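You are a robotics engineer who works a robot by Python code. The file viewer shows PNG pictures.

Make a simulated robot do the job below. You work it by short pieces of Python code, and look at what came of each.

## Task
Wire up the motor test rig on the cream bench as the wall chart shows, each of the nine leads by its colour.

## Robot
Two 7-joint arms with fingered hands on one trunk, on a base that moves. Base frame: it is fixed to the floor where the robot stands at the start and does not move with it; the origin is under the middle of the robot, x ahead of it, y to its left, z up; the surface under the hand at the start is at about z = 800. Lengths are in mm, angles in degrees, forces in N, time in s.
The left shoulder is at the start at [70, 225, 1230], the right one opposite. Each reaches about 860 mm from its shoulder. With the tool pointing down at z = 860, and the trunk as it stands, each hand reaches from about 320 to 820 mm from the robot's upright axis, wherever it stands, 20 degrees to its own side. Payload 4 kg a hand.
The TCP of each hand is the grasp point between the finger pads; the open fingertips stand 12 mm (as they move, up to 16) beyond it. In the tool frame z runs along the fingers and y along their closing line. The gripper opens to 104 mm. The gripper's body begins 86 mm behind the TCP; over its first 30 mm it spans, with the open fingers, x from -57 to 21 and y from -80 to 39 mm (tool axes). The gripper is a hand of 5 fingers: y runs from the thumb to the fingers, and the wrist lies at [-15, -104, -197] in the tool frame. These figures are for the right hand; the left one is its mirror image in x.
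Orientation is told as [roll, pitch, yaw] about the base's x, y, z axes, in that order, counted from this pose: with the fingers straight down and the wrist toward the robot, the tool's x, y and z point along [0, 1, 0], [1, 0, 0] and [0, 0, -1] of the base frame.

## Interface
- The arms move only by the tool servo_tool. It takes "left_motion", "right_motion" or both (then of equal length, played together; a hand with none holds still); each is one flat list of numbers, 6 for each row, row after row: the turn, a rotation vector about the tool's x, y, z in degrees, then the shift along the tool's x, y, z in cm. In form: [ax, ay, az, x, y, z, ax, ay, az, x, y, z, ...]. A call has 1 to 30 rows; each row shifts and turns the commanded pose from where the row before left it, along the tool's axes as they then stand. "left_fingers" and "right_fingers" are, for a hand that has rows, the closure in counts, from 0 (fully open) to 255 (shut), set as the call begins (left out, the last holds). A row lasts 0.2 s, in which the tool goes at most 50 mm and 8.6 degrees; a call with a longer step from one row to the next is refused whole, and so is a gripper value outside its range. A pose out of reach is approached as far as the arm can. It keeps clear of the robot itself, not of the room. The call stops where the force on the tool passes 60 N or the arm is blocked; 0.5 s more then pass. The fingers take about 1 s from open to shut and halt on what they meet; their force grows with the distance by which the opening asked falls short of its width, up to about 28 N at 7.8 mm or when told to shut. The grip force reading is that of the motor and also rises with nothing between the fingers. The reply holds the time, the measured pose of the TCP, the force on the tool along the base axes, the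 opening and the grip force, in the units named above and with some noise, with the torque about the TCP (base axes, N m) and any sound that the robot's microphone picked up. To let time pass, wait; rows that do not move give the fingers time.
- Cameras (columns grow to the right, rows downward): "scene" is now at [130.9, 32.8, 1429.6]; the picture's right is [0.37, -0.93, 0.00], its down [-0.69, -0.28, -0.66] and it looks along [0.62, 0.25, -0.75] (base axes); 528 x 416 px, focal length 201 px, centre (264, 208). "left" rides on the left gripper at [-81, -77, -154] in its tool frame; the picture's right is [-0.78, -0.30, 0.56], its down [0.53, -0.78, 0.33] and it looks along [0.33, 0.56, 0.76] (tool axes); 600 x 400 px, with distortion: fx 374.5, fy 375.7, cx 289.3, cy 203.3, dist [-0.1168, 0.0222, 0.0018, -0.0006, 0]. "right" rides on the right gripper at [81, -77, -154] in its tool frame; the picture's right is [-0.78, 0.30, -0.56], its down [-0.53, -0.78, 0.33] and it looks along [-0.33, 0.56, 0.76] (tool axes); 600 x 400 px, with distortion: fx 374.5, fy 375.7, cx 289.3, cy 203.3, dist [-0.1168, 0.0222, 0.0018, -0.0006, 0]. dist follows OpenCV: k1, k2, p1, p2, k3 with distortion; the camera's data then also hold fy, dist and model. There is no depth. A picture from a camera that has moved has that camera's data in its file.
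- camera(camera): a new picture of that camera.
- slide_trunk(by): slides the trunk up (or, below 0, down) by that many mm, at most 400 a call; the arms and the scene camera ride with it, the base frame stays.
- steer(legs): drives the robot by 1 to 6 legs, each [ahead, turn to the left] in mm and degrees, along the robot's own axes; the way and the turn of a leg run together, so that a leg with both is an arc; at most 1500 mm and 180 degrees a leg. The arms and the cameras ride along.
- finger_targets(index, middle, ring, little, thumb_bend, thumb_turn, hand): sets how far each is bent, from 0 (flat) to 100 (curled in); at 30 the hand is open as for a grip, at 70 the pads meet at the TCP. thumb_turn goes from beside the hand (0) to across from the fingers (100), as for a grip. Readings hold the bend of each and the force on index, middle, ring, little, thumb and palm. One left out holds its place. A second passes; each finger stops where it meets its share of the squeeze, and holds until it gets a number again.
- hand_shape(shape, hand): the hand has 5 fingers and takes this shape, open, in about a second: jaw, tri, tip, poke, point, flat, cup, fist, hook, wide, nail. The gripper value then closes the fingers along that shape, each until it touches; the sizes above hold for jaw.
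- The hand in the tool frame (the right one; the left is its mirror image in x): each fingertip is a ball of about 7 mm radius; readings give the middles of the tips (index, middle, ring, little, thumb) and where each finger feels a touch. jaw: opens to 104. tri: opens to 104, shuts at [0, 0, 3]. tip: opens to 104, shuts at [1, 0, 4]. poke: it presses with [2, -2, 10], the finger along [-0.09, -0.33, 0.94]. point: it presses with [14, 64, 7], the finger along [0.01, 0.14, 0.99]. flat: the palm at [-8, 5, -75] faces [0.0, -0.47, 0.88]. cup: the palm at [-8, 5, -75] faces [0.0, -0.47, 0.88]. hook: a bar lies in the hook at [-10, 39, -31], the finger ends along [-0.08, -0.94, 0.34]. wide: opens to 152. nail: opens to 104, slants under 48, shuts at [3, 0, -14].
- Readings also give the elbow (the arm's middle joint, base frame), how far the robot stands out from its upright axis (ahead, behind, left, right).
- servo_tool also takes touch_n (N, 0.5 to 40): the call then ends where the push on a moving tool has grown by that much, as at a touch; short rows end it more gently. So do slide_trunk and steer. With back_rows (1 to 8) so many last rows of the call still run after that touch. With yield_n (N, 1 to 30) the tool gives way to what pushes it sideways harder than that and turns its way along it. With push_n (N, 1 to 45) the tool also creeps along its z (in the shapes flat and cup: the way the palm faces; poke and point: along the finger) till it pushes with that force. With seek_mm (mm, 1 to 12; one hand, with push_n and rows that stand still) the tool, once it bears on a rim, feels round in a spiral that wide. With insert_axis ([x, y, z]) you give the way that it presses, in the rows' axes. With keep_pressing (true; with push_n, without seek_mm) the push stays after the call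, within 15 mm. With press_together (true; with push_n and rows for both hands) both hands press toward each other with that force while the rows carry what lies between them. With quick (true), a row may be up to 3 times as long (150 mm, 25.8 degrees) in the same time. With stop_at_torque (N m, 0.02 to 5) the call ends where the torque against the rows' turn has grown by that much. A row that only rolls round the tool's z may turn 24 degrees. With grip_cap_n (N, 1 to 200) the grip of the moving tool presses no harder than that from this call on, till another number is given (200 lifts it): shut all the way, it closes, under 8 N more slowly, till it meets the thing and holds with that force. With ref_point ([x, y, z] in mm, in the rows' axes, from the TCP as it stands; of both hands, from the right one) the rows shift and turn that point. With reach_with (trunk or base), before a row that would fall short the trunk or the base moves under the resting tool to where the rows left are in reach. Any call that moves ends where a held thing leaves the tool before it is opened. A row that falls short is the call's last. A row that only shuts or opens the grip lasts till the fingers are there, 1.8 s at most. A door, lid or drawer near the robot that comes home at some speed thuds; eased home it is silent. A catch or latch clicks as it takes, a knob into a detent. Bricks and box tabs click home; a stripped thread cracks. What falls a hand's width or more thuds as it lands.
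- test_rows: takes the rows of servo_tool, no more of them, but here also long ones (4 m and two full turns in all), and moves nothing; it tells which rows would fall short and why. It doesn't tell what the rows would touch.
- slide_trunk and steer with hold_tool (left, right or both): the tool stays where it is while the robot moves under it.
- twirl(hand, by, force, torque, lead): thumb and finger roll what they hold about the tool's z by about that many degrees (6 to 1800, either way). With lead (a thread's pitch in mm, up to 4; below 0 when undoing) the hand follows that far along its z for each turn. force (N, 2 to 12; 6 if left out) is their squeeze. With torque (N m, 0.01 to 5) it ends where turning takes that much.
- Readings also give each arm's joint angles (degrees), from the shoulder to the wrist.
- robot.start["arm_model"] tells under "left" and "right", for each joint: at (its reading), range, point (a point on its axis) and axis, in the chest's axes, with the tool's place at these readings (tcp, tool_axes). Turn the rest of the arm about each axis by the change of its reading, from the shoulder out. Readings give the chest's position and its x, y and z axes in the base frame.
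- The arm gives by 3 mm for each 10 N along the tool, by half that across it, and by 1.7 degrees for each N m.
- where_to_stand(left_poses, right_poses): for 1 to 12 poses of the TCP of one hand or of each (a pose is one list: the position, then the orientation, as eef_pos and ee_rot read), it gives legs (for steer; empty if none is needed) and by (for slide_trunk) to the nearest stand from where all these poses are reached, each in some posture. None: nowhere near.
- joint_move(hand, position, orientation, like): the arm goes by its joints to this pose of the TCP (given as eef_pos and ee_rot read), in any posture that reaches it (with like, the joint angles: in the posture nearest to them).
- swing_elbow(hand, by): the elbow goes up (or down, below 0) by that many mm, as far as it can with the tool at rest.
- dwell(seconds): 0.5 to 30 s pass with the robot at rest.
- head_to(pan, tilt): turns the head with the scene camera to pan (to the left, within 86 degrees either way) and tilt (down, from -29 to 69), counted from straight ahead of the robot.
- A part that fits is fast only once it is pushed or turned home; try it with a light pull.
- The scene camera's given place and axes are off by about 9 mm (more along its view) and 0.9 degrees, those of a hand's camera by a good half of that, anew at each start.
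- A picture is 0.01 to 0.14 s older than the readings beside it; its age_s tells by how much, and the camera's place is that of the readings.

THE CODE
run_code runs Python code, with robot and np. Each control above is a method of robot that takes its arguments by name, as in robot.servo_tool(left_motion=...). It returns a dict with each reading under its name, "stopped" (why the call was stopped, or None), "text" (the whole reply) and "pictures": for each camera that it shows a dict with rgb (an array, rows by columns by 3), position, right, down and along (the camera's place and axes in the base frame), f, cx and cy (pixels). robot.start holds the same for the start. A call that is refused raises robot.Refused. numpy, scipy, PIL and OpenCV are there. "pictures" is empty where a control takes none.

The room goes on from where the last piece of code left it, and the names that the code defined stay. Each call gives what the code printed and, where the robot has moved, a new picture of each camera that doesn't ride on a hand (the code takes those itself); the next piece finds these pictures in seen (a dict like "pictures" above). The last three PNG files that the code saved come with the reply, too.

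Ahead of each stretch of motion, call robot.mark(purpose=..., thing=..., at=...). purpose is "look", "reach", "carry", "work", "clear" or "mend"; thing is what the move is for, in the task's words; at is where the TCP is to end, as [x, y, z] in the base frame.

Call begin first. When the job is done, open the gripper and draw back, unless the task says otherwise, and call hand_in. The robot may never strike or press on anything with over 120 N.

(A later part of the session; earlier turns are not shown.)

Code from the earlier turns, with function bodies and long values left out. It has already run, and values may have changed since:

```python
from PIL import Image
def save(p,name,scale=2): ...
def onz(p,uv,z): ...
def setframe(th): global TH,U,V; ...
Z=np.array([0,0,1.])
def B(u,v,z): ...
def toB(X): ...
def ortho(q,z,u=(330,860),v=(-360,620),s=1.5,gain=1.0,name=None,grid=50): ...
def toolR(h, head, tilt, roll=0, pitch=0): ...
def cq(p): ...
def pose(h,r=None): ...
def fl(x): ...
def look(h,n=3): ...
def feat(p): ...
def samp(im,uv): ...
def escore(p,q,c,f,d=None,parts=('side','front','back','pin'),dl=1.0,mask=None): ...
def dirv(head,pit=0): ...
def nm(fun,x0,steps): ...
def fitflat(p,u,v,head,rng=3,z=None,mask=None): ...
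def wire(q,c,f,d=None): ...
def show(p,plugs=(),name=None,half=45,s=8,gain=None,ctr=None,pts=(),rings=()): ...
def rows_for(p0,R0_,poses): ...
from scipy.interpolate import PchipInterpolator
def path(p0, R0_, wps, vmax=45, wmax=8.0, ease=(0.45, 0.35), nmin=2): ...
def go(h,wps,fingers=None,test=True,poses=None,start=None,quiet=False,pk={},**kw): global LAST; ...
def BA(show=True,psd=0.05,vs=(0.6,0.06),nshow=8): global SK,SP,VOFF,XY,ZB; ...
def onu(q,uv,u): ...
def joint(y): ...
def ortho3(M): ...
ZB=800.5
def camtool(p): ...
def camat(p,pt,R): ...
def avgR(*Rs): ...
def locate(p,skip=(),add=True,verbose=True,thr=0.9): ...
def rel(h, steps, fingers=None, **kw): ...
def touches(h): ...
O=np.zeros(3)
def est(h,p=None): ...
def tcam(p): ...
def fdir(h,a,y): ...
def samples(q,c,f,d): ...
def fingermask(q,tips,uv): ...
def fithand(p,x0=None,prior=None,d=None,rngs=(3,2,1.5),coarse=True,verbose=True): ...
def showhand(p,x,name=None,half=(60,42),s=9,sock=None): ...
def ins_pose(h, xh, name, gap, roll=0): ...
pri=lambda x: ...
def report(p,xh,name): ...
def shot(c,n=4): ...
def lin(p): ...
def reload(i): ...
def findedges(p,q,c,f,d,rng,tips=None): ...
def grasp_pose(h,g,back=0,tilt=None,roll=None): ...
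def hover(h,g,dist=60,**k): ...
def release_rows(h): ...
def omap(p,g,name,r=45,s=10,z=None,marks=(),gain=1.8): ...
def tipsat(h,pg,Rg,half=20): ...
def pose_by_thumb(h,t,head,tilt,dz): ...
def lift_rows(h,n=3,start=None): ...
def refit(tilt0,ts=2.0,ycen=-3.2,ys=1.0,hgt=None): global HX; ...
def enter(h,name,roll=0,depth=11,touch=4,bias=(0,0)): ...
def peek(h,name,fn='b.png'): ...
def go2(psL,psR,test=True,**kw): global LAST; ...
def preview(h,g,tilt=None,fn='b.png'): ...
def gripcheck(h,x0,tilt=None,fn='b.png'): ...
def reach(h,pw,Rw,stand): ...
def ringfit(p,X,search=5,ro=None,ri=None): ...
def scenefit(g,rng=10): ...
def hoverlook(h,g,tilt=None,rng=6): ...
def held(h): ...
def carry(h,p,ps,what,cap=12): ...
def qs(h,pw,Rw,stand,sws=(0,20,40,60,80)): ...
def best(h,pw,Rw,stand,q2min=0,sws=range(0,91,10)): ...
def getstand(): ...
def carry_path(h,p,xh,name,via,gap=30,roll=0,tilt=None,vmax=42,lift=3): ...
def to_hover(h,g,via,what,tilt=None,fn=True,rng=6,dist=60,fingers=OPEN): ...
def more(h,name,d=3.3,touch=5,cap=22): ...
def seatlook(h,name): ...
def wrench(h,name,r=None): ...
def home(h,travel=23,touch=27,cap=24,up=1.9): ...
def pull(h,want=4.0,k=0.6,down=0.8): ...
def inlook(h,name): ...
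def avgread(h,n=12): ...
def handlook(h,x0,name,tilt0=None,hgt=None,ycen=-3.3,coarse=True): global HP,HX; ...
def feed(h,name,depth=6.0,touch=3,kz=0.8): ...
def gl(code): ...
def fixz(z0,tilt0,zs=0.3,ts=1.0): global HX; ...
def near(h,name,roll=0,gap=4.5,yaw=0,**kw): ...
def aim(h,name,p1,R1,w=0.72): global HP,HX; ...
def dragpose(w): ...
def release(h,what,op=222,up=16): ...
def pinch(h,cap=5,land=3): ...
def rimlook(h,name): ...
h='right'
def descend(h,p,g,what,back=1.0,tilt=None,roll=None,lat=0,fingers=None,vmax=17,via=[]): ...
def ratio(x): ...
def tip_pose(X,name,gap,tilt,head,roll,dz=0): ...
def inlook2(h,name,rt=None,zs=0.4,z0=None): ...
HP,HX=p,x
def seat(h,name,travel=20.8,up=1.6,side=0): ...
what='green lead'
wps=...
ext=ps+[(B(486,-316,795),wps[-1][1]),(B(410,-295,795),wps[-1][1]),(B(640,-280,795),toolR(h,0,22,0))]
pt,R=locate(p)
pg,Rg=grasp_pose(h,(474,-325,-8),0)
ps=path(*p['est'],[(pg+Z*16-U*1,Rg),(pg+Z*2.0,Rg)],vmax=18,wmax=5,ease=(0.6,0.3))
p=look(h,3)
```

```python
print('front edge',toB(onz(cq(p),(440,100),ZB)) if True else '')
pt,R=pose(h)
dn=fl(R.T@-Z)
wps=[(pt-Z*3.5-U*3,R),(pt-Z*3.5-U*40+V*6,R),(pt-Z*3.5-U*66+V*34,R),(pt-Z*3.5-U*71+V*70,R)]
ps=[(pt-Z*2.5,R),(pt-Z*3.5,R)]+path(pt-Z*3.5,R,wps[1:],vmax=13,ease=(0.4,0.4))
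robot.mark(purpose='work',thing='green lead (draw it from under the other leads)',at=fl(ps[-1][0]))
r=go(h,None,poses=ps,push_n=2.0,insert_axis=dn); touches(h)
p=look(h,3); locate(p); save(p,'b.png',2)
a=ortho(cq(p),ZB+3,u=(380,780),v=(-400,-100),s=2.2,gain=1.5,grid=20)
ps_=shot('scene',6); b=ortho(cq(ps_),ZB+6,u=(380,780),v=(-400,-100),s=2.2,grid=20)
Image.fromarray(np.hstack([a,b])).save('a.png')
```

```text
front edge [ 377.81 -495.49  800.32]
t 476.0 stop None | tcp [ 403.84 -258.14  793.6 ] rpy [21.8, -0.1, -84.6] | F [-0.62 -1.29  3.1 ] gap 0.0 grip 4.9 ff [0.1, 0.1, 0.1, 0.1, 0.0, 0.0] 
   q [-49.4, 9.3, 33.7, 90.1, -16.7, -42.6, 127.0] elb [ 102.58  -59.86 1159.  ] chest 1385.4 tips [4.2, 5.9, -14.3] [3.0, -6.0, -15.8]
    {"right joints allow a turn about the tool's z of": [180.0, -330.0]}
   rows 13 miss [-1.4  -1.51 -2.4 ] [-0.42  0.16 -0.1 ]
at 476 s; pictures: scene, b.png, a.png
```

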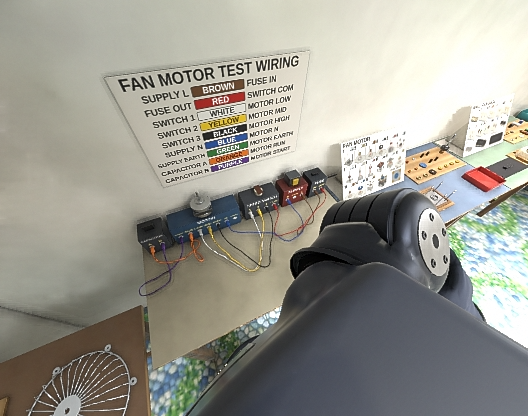

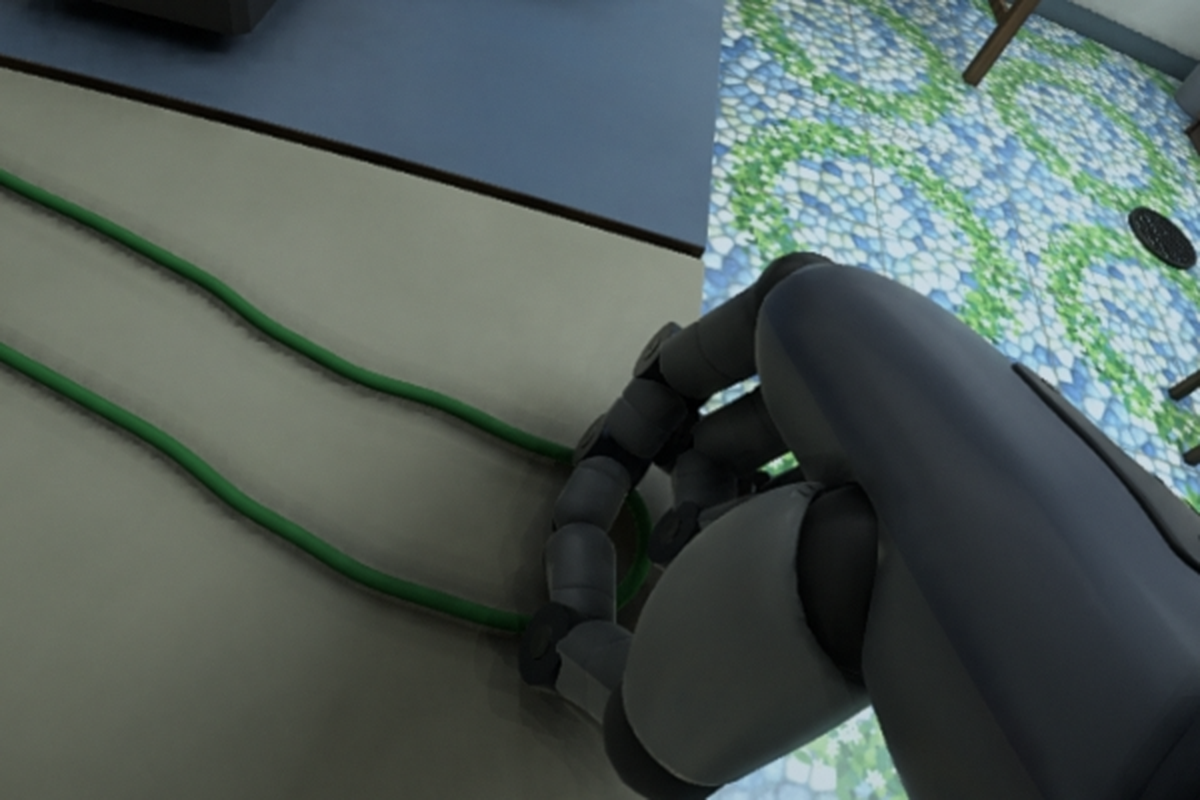

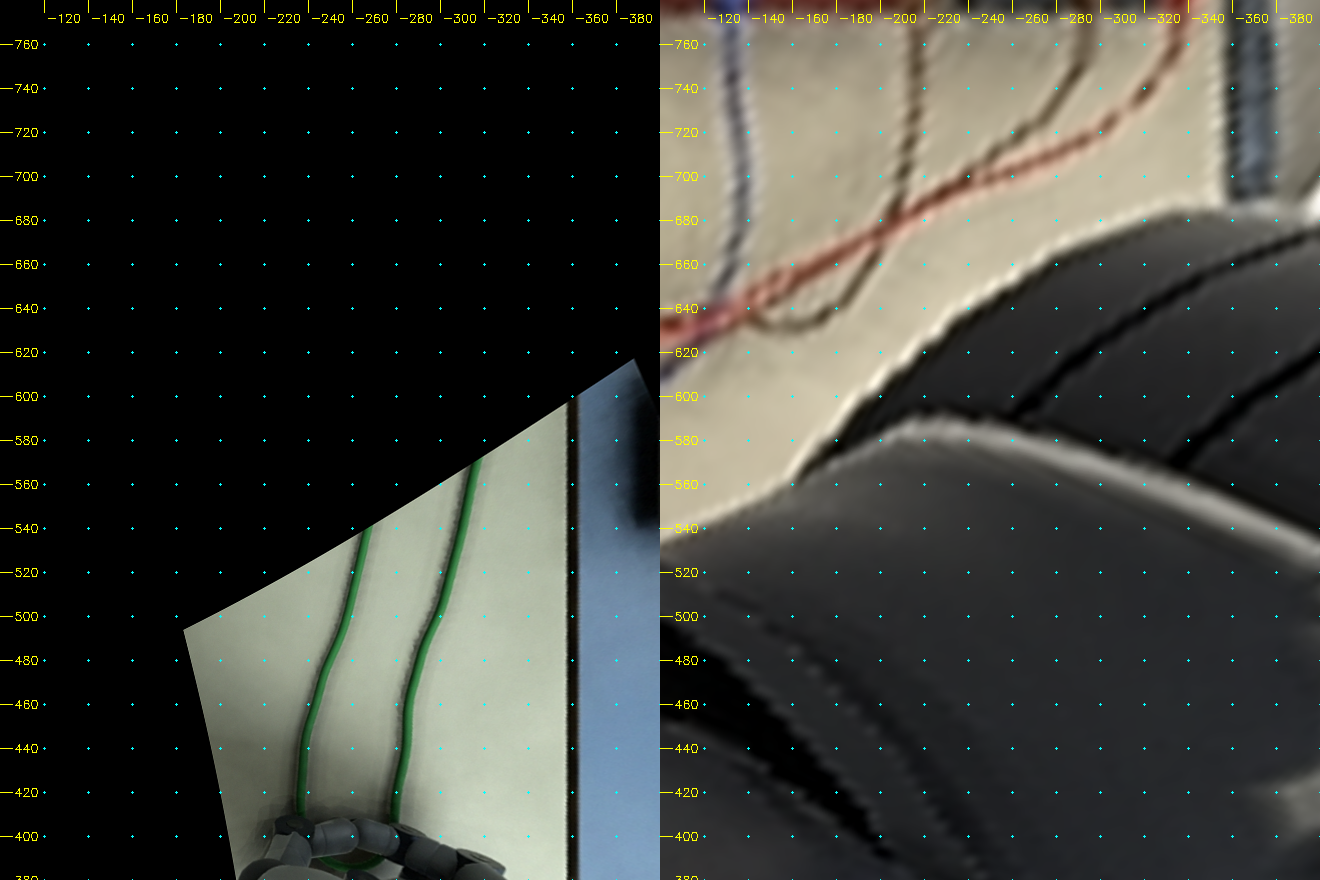

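```python
g=(640,-284,-9); what='green lead, first plug'
p,g=to_hover(h,g,[(406,-258,815,-8),(450,-262,850,-8)],what,rng=10,dist=62,fingers=205)
save(p,'b.png',2)
```

```text
t 478.1 stop None | tcp [ 621.86 -284.98  853.2 ] rpy [22.3, -0.1, -85.5] | F [-0.8  -0.32  0.5 ] gap 20.3 grip 0.0 ff [0.1, 0.1, 0.1, 0.0, 0.0, 0.0] 
   q [-28.1, 32.2, 30.5, 80.1, -2.3, -60.9, 117.9] elb [ 263.52 -116.28 1136.2 ] chest 1383.8 tips [2.9, 18.9, -12.9] [1.7, -17.5, -15.2]
    {"right joints allow a turn about the tool's z of": [130.0, -180.0]}
   rows 8 miss [ 2.   -3.56  0.15] [-0.08 -0.31 -0.13]
  plug [ 646.45 -289.16   -9.86] 1.79
at 478 s; pictures: scene, a.png, b.png
```

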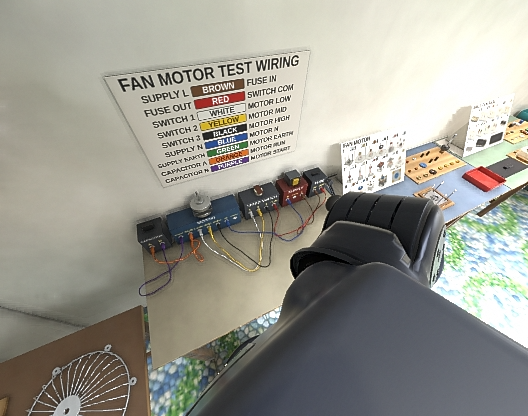

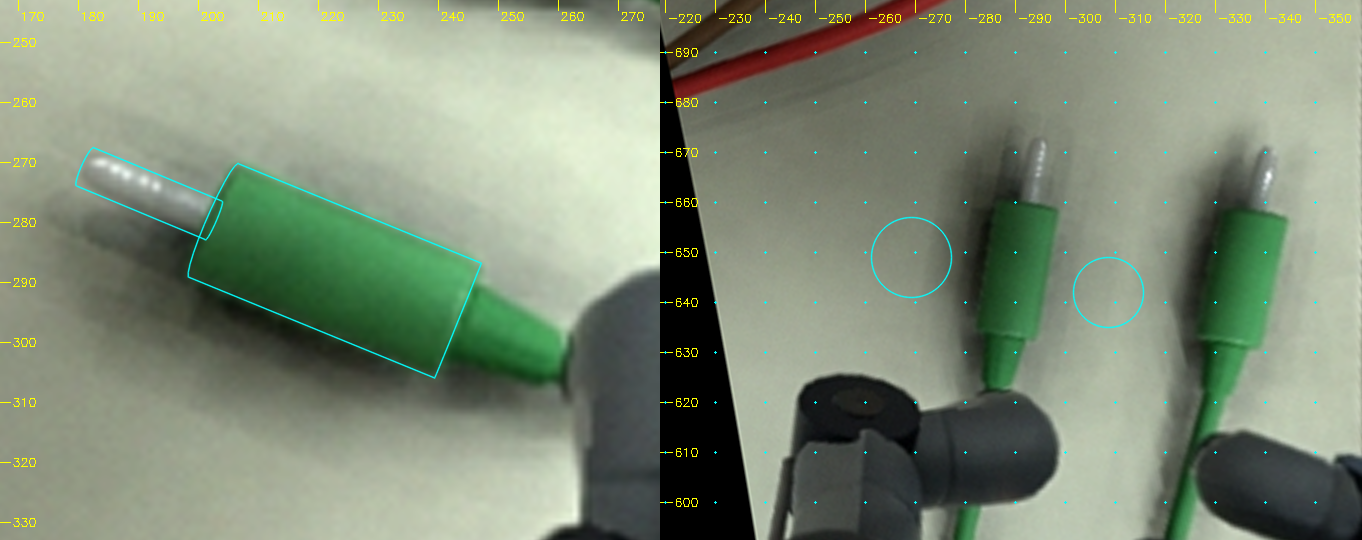

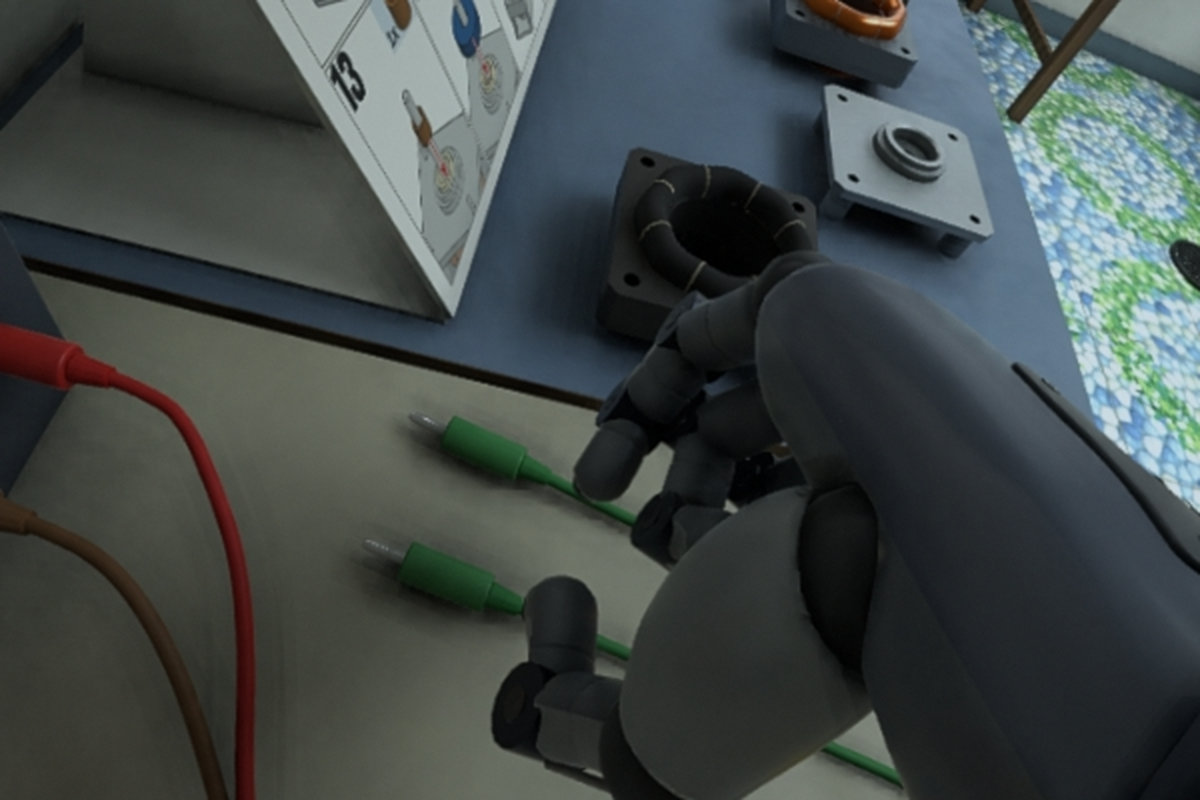

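```python
g=(g[0],g[1],-9.3)
pg,Rg=descend(h,p,g,what,back=2.4,roll=-2,lat=-1.5)
p,xh=preview(h,g,fn='a.png'); save(p,'b.png',2)
```

```text
t 479.7 stop None | tcp [ 647.37 -284.58  797.1 ] rpy [21.8, -2.1, -85.5] | F [0.87 0.2  0.3 ] gap 20.3 grip 0.1 ff [0.1, 0.0, 0.0, 0.0, 0.0, 0.1] 
   q [-15.8, 32.0, 24.1, 62.0, -10.5, -53.0, 120.8] elb [ 312.37  -85.83 1116.3 ] chest 1383.8 tips [2.9, 18.9, -12.9] [1.7, -17.5, -15.2]
    {"right joints allow a turn about the tool's z of": [80.0, -60.0]}
   rows 6 miss [0.34 4.27 0.06] [-0.12  0.19  0.16]
  in hand [ 3.63  4.29 -8.32 22.37  1.8   0.08 -0.37] sd [0.15 0.15 0.26 0.9  0.54] n [39, 15, 8, 16] tip [28.04  5.12  1.72]
  plug from pinch centre: along 3.4, side(+index) 4.9, tips above touch 1.6
at 480 s; pictures: scene, a.png, b.png
```

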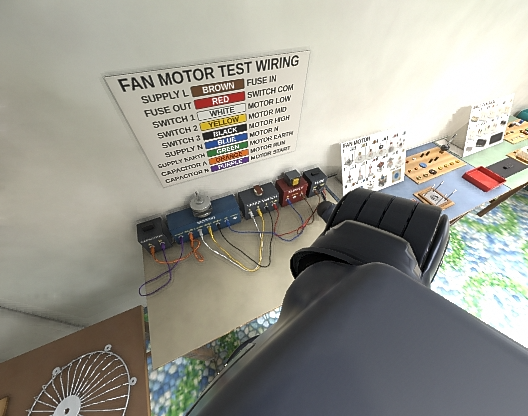

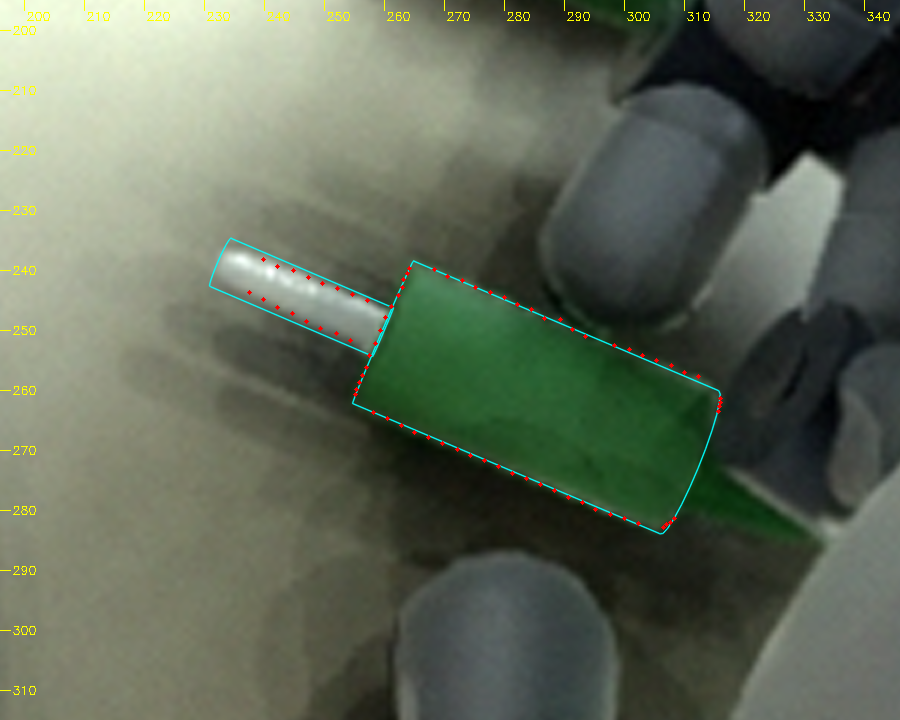

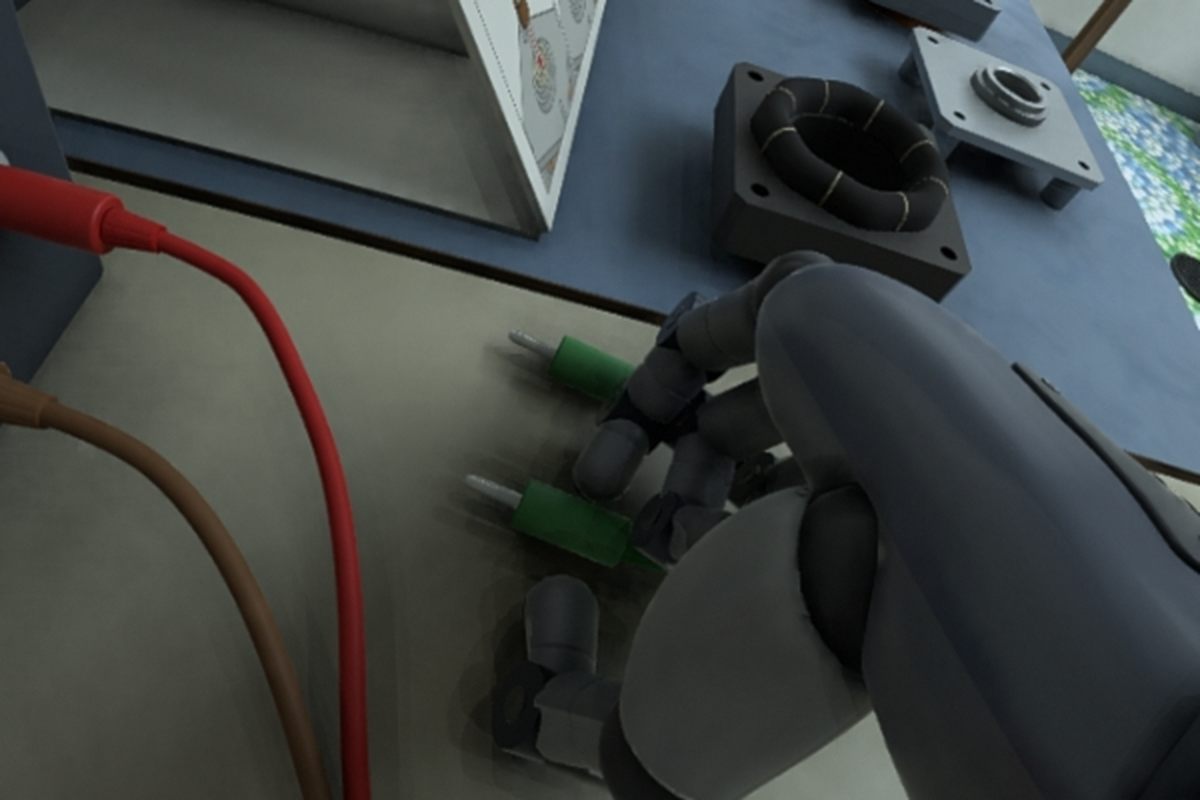

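```python
yy=p['est'][1][:,1].copy(); yy[2]=0; f=dirv(g[2])
rel(h,[(yy*2.0+f*0.4,O),(yy*1.8+f*0.3-Z*0.6,O)],quiet=True)
pinch(h); p,xh,HG=gripcheck(h,[4,-3,-12,22,0]); print(held(h))
```

```text
landed z 794.6 F 2.7
   touch 4 [-0.5, -20.5, -7.6] z 800.7
t 482.7 stop None | tcp [ 645.51 -290.1   793.1 ] rpy [21.8, -2.1, -85.5] | F [-0.67 -1.9   2.3 ] gap 7.4 grip 4.6 ff [3.8, 0.0, 0.0, 0.1, 4.9, 0.1] 
   q [-15.4, 32.2, 24.1, 60.3, -10.5, -51.8, 120.8] elb [ 315.46  -91.32 1112.6 ] chest 1383.8 tips [4.1, 8.9, -14.5] [2.1, -13.2, -16.3]
    {"right joints allow a turn about the tool's z of": [80.0, -60.0], 'right_touch': [[2.7, 5.0, -12.9], None, None, None, [0.9, -9.0, -12.0]]}
   touch 0 [2.7, 5.0, -12.9] z 806.3
   touch 4 [0.9, -9.0, -12.0] z 804.2
  in hand [  5.34  -1.99 -11.61  22.37   0.56   0.1   -0.4 ] sd [0.54 0.49 0.98 2.04 1.03] n [27, 15, 4, 16] tip [29.75 -1.73 -1.57]
  axis over bench 6.0 height over TCP if on bench 12.7
True
at 483 s; pictures: scene, b.png
```

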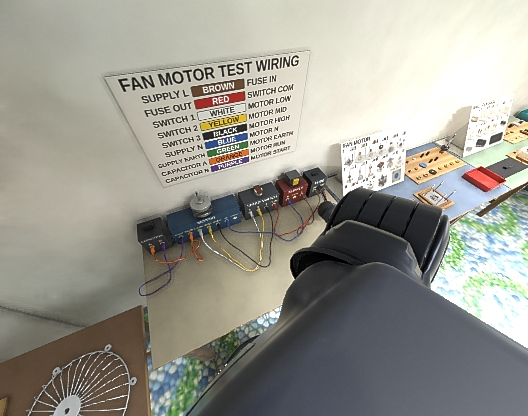

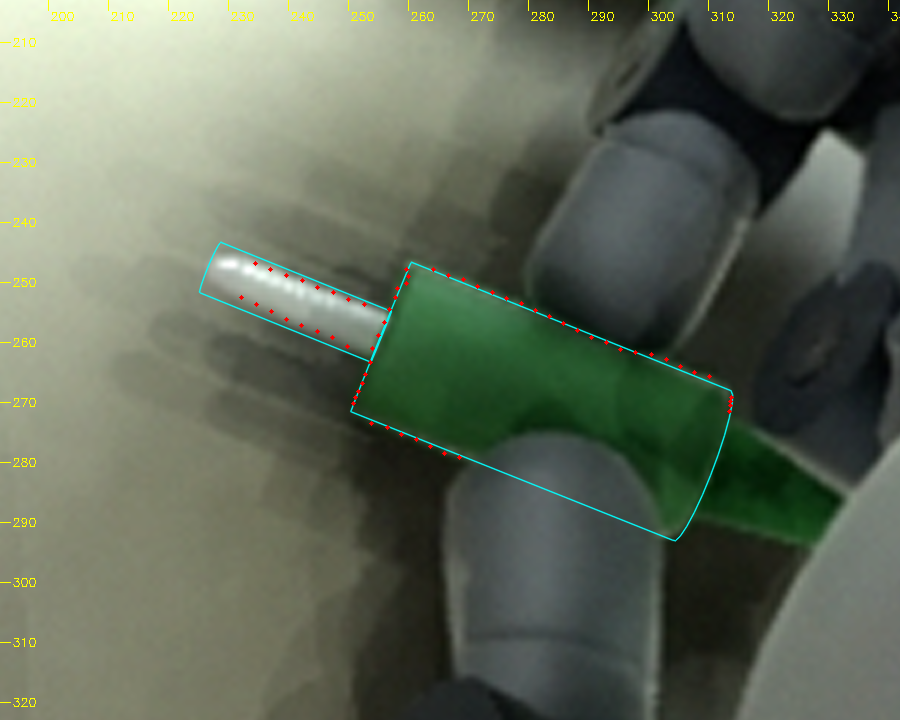

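```python
from scipy.optimize import minimize
def resample(P,n):
    P=np.array(P,float); s=np.r_[0,np.cumsum(np.linalg.norm(np.diff(P,axis=0),axis=1))]
    from scipy.interpolate import CubicSpline
    cs=PchipInterpolator(s,P); Q=cs(np.linspace(0,s[-1],600)); s2=np.r_[0,np.cumsum(np.linalg.norm(np.diff(Q,axis=0),axis=1))]
    t=np.linspace(0,s2[-1],n+1); return np.c_[np.interp(t,s2,Q[:,0]),np.interp(t,s2,Q[:,1])],s2[-1]/n
def simc(P0,way,lam,mp,n=40,step=8,lift=110,rest=None):
    Q,l=resample(P0,n); d=np.diff(Q,axis=0); th=np.unwrap(np.arctan2(d[:,1],d[:,0])); k0=np.diff(th) if rest is None else rest
    w=np.ones(n+1)*l; w[-1]+=mp*0.6; w[-2]+=mp*0.4; w[:int(lift/l)]=0; w[int(lift/l)]*=3
    kk=np.ones(n-1)*lam**3/l; kk[0]*=10; kk[-1]*=10
    way=np.array([[*Q[0],0]]+[[a,b,c] for a,b,c in way],float); way[0,2]=(np.degrees(th[0])+360)%360-180
    s=np.r_[0,np.cumsum(np.linalg.norm(np.diff(way[:,:2],axis=0),axis=1)+1e-3)]; W=PchipInterpolator(s,way)(np.linspace(0,s[-1],int(s[-1]/step)+2))
    th00=th[0]-np.radians(way[0,2]); out=[Q]
    for a in W[1:]:
        t0=th00+np.radians(a[2]); Qp=Q
        def E(x):
            t=np.r_[t0,x]; c,s_=np.cos(t)*l,np.sin(t)*l
            X=np.c_[a[0]+np.r_[0,np.cumsum(c)],a[1]+np.r_[0,np.cumsum(s_)]]; D=X-Qp; r=np.sqrt((D**2).sum(1)+0.05**2)
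            dk=np.diff(t)-k0; e=0.5*(kk*dk*dk).sum()+(w*r).sum()
            G=D*(w/r)[:,None]; Gc=np.cumsum(G[::-1],0)[::-1][1:]; g_=-s_*Gc[:,0]+c*Gc[:,1]
            m=kk*dk; g_[1:]+=m; g_[:-1]-=m
            return e/1e3,g_[1:]/1e3
        o=minimize(E,th[1:],jac=True,method='BFGS',options=dict(maxiter=300,gtol=1e-3)); th=np.r_[t0,o.x]
        Q=np.c_[a[0]+np.r_[0,np.cumsum(np.cos(th)*l)],a[1]+np.r_[0,np.cumsum(np.sin(th)*l)]]; out.append(Q)
    e=Q[-1]-Q[-2]; return out,(round(Q[-1,0]),round(Q[-1,1]),round(np.degrees(np.arctan2(e[1],e[0]))))
def Ushape(a,b,apex):
    a,b,apex=map(lambda x:np.array(x,float),(a,b,apex)); m=(a+b)/2; f=(m-apex)/np.linalg.norm(m-apex); nn=np.array([-f[1],f[0]]); nn*=np.sign((a-b)@nn); c=apex+f*22
    arc=[c+22*(np.cos(t)*nn-np.sin(t)*f) for t in np.linspace(0,np.pi,7)]
    return [a,(a+arc[0])/2]+arc+[(b+arc[-1])/2,b]
import time; t_=time.time()
blk=Ushape((480,519),(435,516),(472,252)); blu=Ushape((661,-175),(627,-129),(392,-225))
for lam,mp in ((60,200),(80,200),(100,200),(80,80),(100,400),(130,300)):
    print(lam,mp,'black',simc(blk,[(545,490,60),(620,350,10),(665,120,-5),(722,3,0),(762,3,0)],lam,mp,step=15)[1],'want 499,370,99 | blue',simc(blu,[(674,-152,7),(722,-110,0),(762,-110,0)],lam,mp,step=10)[1],'want 674,-81,2',round(time.time()-t_))
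```

```text
60 200 black (455, 439, 113) want 499,370,99 | blue (627, -129, 17) want 674,-81,2 2
80 200 black (459, 429, 113) want 499,370,99 | blue (628, -130, -7) want 674,-81,2 3
100 200 black (465, 414, 113) want 499,370,99 | blue (630, -130, -18) want 674,-81,2 4
80 80 black (457, 419, 113) want 499,370,99 | blue (631, -131, -9) want 674,-81,2 6
100 400 black (464, 426, 114) want 499,370,99 | blue (628, -129, -15) want 674,-81,2 7
130 300 black (478, 394, 110) want 499,370,99 | blue (662, -109, -12) want 674,-81,2 9
at 483 s; pictures: none, as the robot has not moved
```

```python
t_=time.time()
for lam,mp in ((150,200),(150,50),(180,200),(180,500),(230,300)):
    print(lam,mp,'black',simc(blk,[(545,490,60),(620,350,10),(665,120,-5),(722,3,0),(762,3,0)],lam,mp,step=15)[1],'want 499,370,99 | blue',simc(blu,[(674,-152,7),(722,-110,0),(762,-110,0)],lam,mp,step=10)[1],'want 674,-81,2',round(time.time()-t_))
grn=[(646,-289),(600,-281),(540,-268),(480,-249),(440,-239),(408,-236),(392,-243),(385,-258),(392,-273),(410,-280),(450,-284),(480,-291),(520,-305),(570,-317),(645,-334)]
cands={'direct':[(640,-200,0),(650,0,15),(690,150,5),(722,158,0),(762,158,0)],
 'arc':[(600,-200,10),(540,0,35),(570,170,30),(690,165,5),(722,158,0),(762,158,0)],
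 'wide':[(590,-200,15),(490,0,55),(480,250,70),(600,230,25),(722,158,0),(762,158,0)],
 'SE':[(660,-220,0),(722,-150,0),(762,-150,0)]}
RES={}
for k,w_ in cands.items():
    for lam in (130,170):
        o,e=simc(grn,w_,lam,200,step=15); RES[k,lam]=o; print(k,lam,e,'mid',o[-1][20].round(),'max u of tail',max(q[-1,0] for q in o).round())
```

```text
150 200 black (501, 358, 102) want 499,370,99 | blue (708, -78, 10) want 674,-81,2 2
150 50 black (543, 330, 89) want 499,370,99 | blue (708, -58, 20) want 674,-81,2 4
180 200 black (533, 315, 92) want 499,370,99 | blue (720, -75, 10) want 674,-81,2 6
180 500 black (497, 354, 103) want 499,370,99 | blue (713, -87, 3) want 674,-81,2 7
230 300 black (564, 271, 82) want 499,370,99 | blue (732, -83, 1) want 674,-81,2 9
direct 130 (620, -254, -82) mid [541.   5.] max u of tail 645.0
direct 170 (619, -177, -74) mid [505.  69.] max u of tail 645.0
arc 130 (591, -234, -82) mid [524.  29.] max u of tail 645.0
arc 170 (572, -162, -82) mid [495.  98.] max u of tail 645.0
wide 130 (570, -204, -80) mid [506.  62.] max u of tail 645.0
wide 170 (555, -137, -83) mid [490. 128.] max u of tail 645.0
SE 130 (647, -342, -36) mid [ 491. -124.] max u of tail 647.0
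SE 170 (650, -344, -51) mid [ 493. -121.] max u of tail 650.0
at 483 s; pictures: none, as the robot has not moved
```

```python
name='ME'
ps=carry_path(h,p,xh,name,[(632,-268,842,-4,0),(595,-190,866,12,0),(540,0,875,35,1),(572,160,880,28,3),(660,166,878,8,4)],roll=5,vmax=38,gap=26,lift=2)
for q_,R_ in ps[::2]: print(toB(q_))
carry(h,p,ps,what,cap=8); print(held(h)); p,xh=handlook(h,xh,name,hgt=HG-0.3)
ps_=shot('scene',6); ortho(cq(ps_),ZB+6,u=(450,800),v=(-380,280),s=2,grid=50,name='b.png');
```

```text
22 every row is in reach
[ 645.35 -289.16  799.63]
[ 641.89 -284.23  819.28]
[ 616.33 -238.19  855.99]
[ 587.   -170.44  867.66]
[ 557.54 -101.65  871.47]
[538.94 -29.38 873.95]
[547.97  44.72 876.68]
[562.76 118.14 879.09]
[591.07 168.69 879.79]
[664.52 164.9  876.88]
[711.84 156.07 839.76]
t 487.6 stop None | tcp [723.53 156.8  835.1 ] rpy [21.9, 5.1, -75.9] | F [-0.51  0.43  0.8 ] gap 5.1 grip 3.5 ff [4.7, 0.0, 0.0, 0.1, 4.5, 0.0] 
   q [10.1, 13.3, -14.6, 77.5, -22.0, -89.6, 136.1] elb [ 386.14   66.88 1071.1 ] chest 1383.9 tips [4.2, 9.1, -13.0] [3.0, -11.9, -14.4]
    {"right joints allow a turn about the tool's z of": [170.0, -360.0], 'right_touch': [[2.5, 4.0, -11.8], None, None, None, [2.8, -6.6, -11.7]]}
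   rows 22 miss [ 1.03 -0.04 -1.19] [ 0.06  0.17 -0.08]
   touch 0 [2.5, 4.0, -11.8] z 846.6
   touch 4 [2.8, -6.6, -11.7] z 847.5
True
  rings ['ME'] shift [ 0.8  -0.18  0.2 ] rot [ 0. -0. -0.] res 0.06
  in hand [ 5.23 -2.24 -9.73 21.09 -0.75 -0.1  -0.35] sd [0.63 0.55 1.08 2.62 1.24] n [25, 15, 5, 16] tip [29.86 -2.58 -0.23]
  in hand [  5.59  -2.58 -10.44  20.72  -0.9   -0.12  -0.3 ] sd [0.32 0.29 0.57 1.5  0.76] n [25, 15, 5, 14] tip [30.28 -3.   -1.11]
  tip-socket (u,v,z) [-23.86   0.88  -2.02] yaw 1.3 pitch 1.3
at 488 s; pictures: scene, a.png, b.png
```

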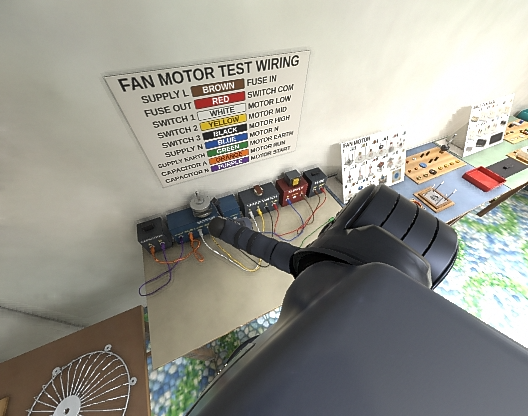

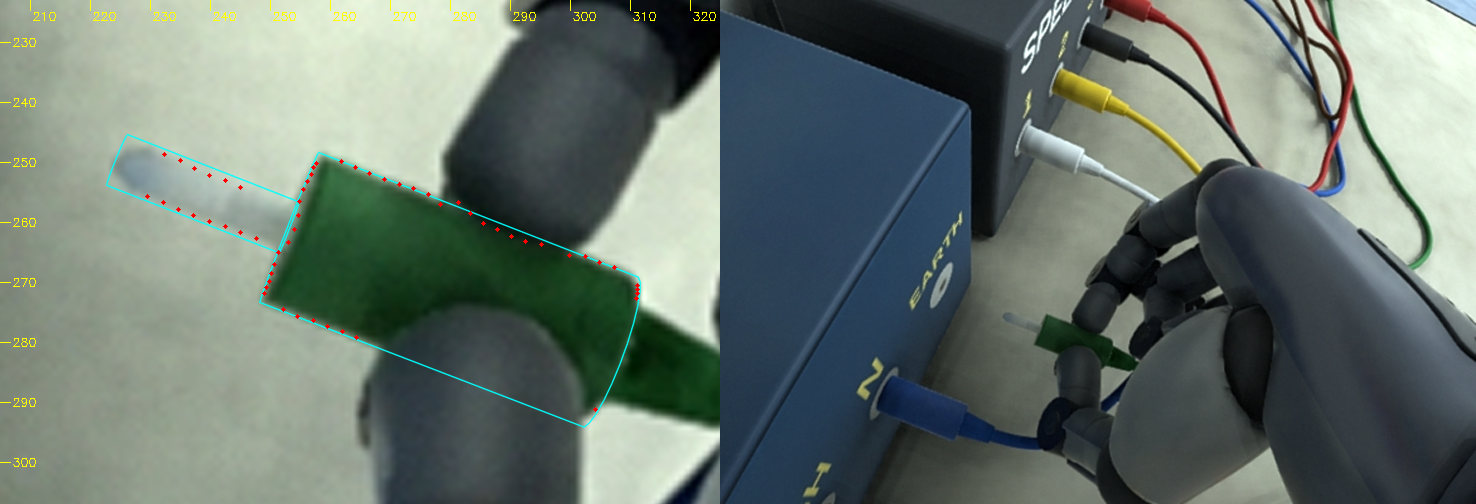

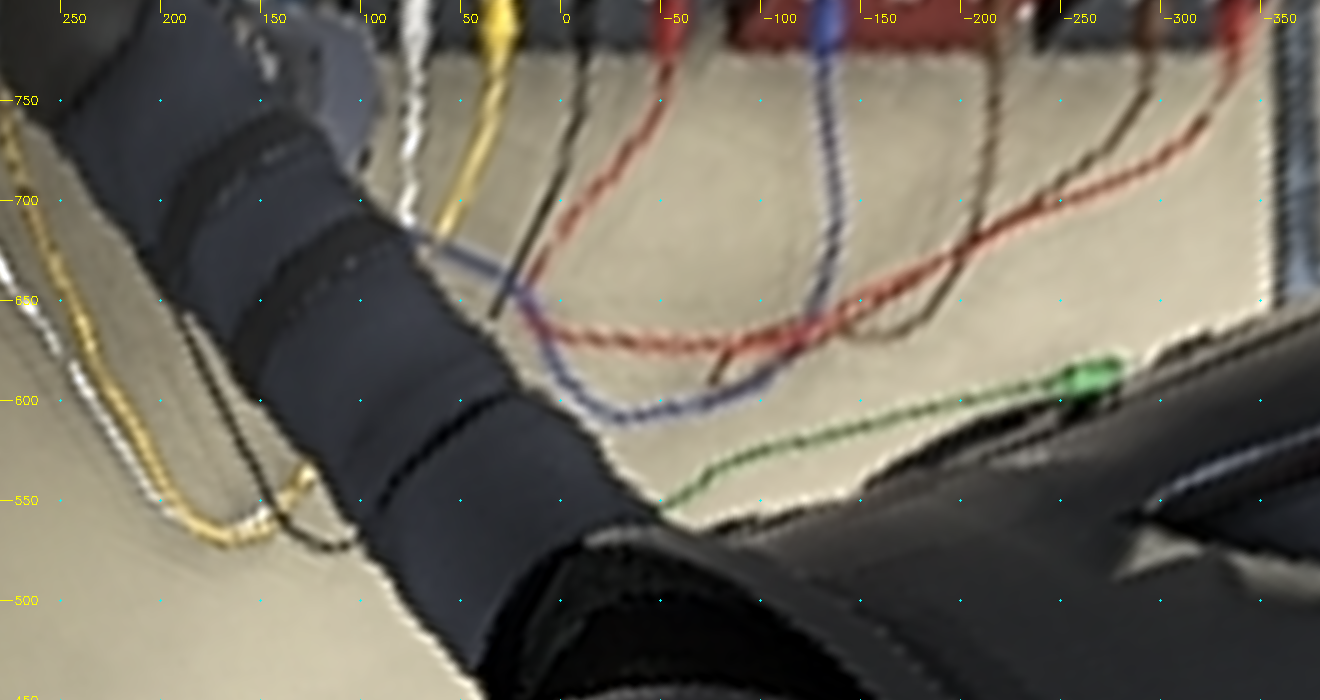

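```python
print(fixz(-10.7,21.6,0.25,0.6))
robot.mark(purpose='work',thing='green lead into MOTOR EARTH',at=fl(ins_pose(h,HX,name,-13.6,5)[0]))
d=near(h,name,roll=5); touches(h)
```

```text
in hand [  5.6   -2.66 -10.6   21.46  -0.63  -0.14  -0.36] sd [0.13 0.14 0.24 0.58 0.48] n [26, 15, 6, 16] tip [30.17 -2.95 -0.94]
[  5.6   -2.66 -10.6   21.46  -0.63]
t 488.7 stop None | tcp [743.18 156.36 837.7 ] rpy [21.9, 5.2, -76.9] | F [0.17 0.27 0.9 ] gap 4.4 grip 3.4 ff [3.4, 0.0, 0.0, 0.0, 3.3, 0.1] 
   q [13.4, 13.1, -13.8, 73.7, -21.7, -89.1, 135.5] elb [ 403.28   74.35 1077.  ] chest 1383.9 tips [3.9, 9.6, -12.6] [1.5, -13.5, -15.1]
    {"right joints allow a turn about the tool's z of": [160.0, -360.0], 'right_touch': [[3.7, 4.2, -12.0], None, None, None, [1.8, -7.9, -12.0]]}
  readings-commanded [-0.04 -0.19  1.52] ring (array([0.7 , 1.09]), np.float64(0.91)) shift [ 0.43 -0.28  0.14]
  in hand [  5.46  -3.   -10.58  21.38  -3.26  -0.14  -0.35] sd [0.12 0.13 0.23 0.49 0.46] n [25, 15, 4, 15] tip [30.   -4.5  -0.97]
  tip-socket (u,v,z) [-4.33  1.14  1.5 ] yaw 2.7 pitch 0.6
   touch 0 [3.7, 4.2, -12.0] z 849.8
   touch 4 [1.8, -7.9, -12.0] z 850.2
at 489 s; pictures: scene, b.png
```

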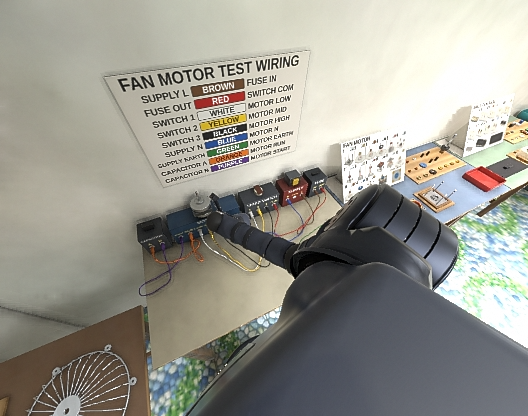

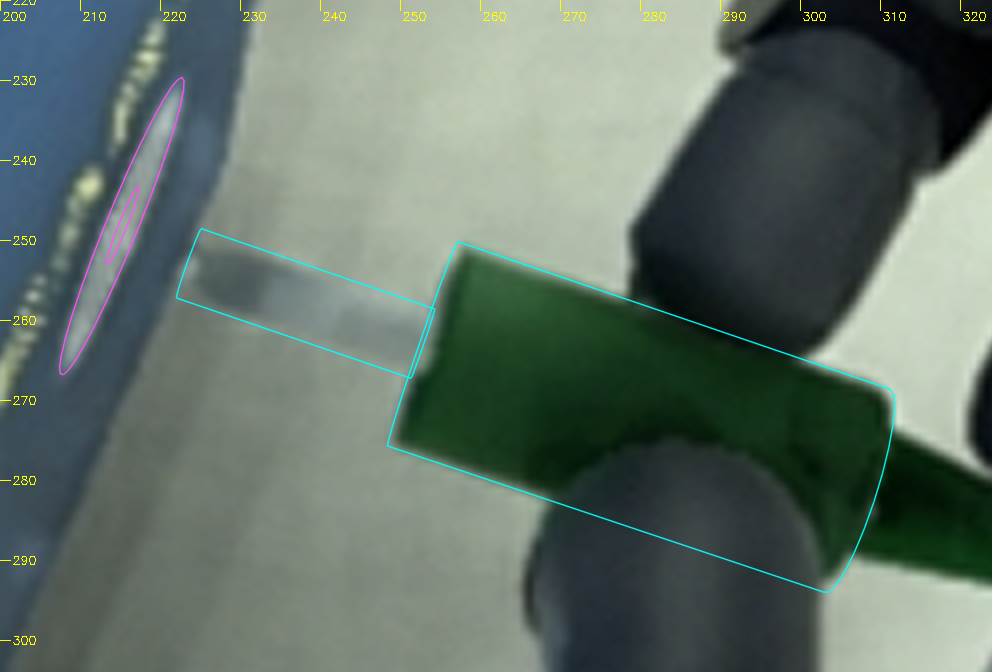

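```python
dd,slip=feed(h,name,touch=2.2,kz=0.85)
```

```text
tip-socket (u,v,z) [-4.33  1.14  1.5 ] yaw 2.7 pitch 0.6
t 490.7 stop stopped in row 7 (right hand): the force on the tool changed by as much as was asked; the commanded pose now lies on the row's line, as far along as the tool got | tcp [751.22 155.13 837.5 ] rpy [21.9, 5.2, -76.9] | F [-1.02  0.45  0.1 ] gap 5.1 grip 5.2 ff [4.6, 0.0, 0.0, 0.1, 4.7, 0.0] 
   q [14.7, 13.1, -13.6, 71.7, -21.6, -88.1, 135.3] elb [ 407.25   78.84 1077.5 ] chest 1383.9 tips [4.0, 9.4, -12.6] [3.8, -12.8, -15.1]
    {"right joints allow a turn about the tool's z of": [160.0, -360.0], 'stopped in row 7 (right hand)': "the force on the tool changed by as much as was asked; the commanded pose now lies on the row's line, as far along as the tool got", 'right_touch': [[2.4, 4.5, -11.5], None, None, None, [5.0, -6.7, -11.2]]}
   rows 7 miss [-2.29 -0.16  1.09] [0. 0. 0.]
   touch 0 [2.4, 4.5, -11.5] z 848.6
   touch 4 [5.0, -6.7, -11.2] z 850.3
  F [-1.02  0.45  0.1 ] T about TCP [-0.01 -0.02 -0.01] about the pin [ 0.   -0.01 -0.03] tcp-socket [-24.27  -2.58 -11.69]
  in hand [  5.1   -2.79 -10.39  21.11  -2.98  -0.14  -0.33] sd [0.23 0.22 0.42 0.89 0.56] n [23, 15, 8, 15] tip [29.69 -4.16 -0.9 ]
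  tip-socket (u,v,z) [2.26 0.37 1.03] yaw 2.4 pitch 1.1
  slip in hand 0.3
at 491 s; pictures: scene, b.png
```

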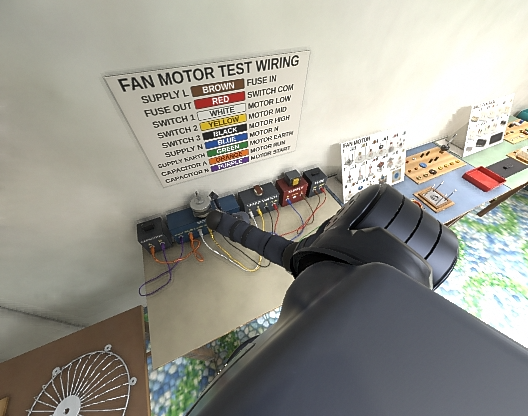

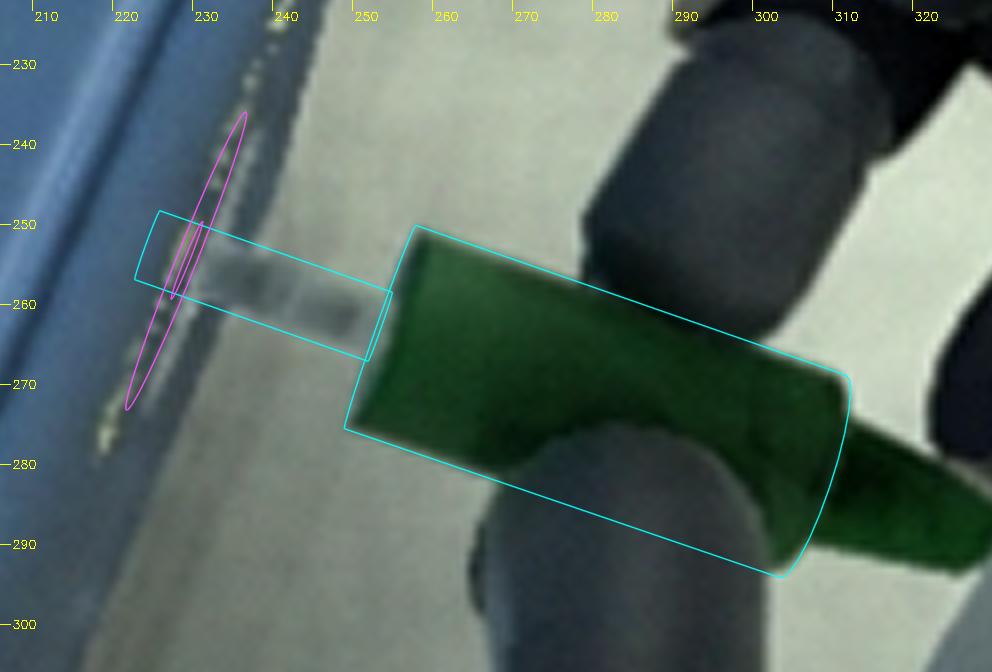

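```python
ok=seat(h,name,21.0,1.5,side=0.8); print(ok)
```

```text
grip 23.7
   touch 0 [2.1, 4.4, -10.4] z 847.7
   touch 4 [6.6, -6.9, -10.3] z 850.3
  F [-5.32  1.39 -0.5 ] T about TCP [-0.08 -0.06  0.05] about the pin [-0.06 -0.02  0.  ] tcp-socket [-22.24  -1.84 -11.49]
t 494.2 stop None | tcp [765.4  156.32 838.2 ] rpy [21.4, 4.9, -77.1] | F [-19.67   2.92   2.8 ] gap 4.4 grip 24.2 ff [21.7, 0.0, 0.1, 0.1, 27.9, 0.0] 
   q [18.0, 12.7, -13.2, 66.9, -21.3, -86.8, 134.6] elb [ 420.31   87.3  1083.8 ] chest 1383.6 tips [4.0, 8.2, -13.1] [-2.6, -10.8, -16.2]
    {"right joints allow a turn about the tool's z of": [120.0, -360.0], 'right_touch': [[1.0, 4.5, -10.0], None, None, None, [-1.3, -7.4, -11.6]]}
   rows 10 miss [-8.85  0.45 -1.  ] [-0.4   0.42 -0.26]
   touch 0 [1.0, 4.5, -10.0] z 847.5
   touch 4 [-1.3, -7.4, -11.6] z 849.1
  F [-19.67   2.92   2.8 ] T about TCP [ 0.03 -0.15  0.  ] about the pin [ 0.05  0.1  -0.07] tcp-socket [-10.09  -1.39 -10.99]
False
at 494 s; pictures: scene, b.png, a.png
```

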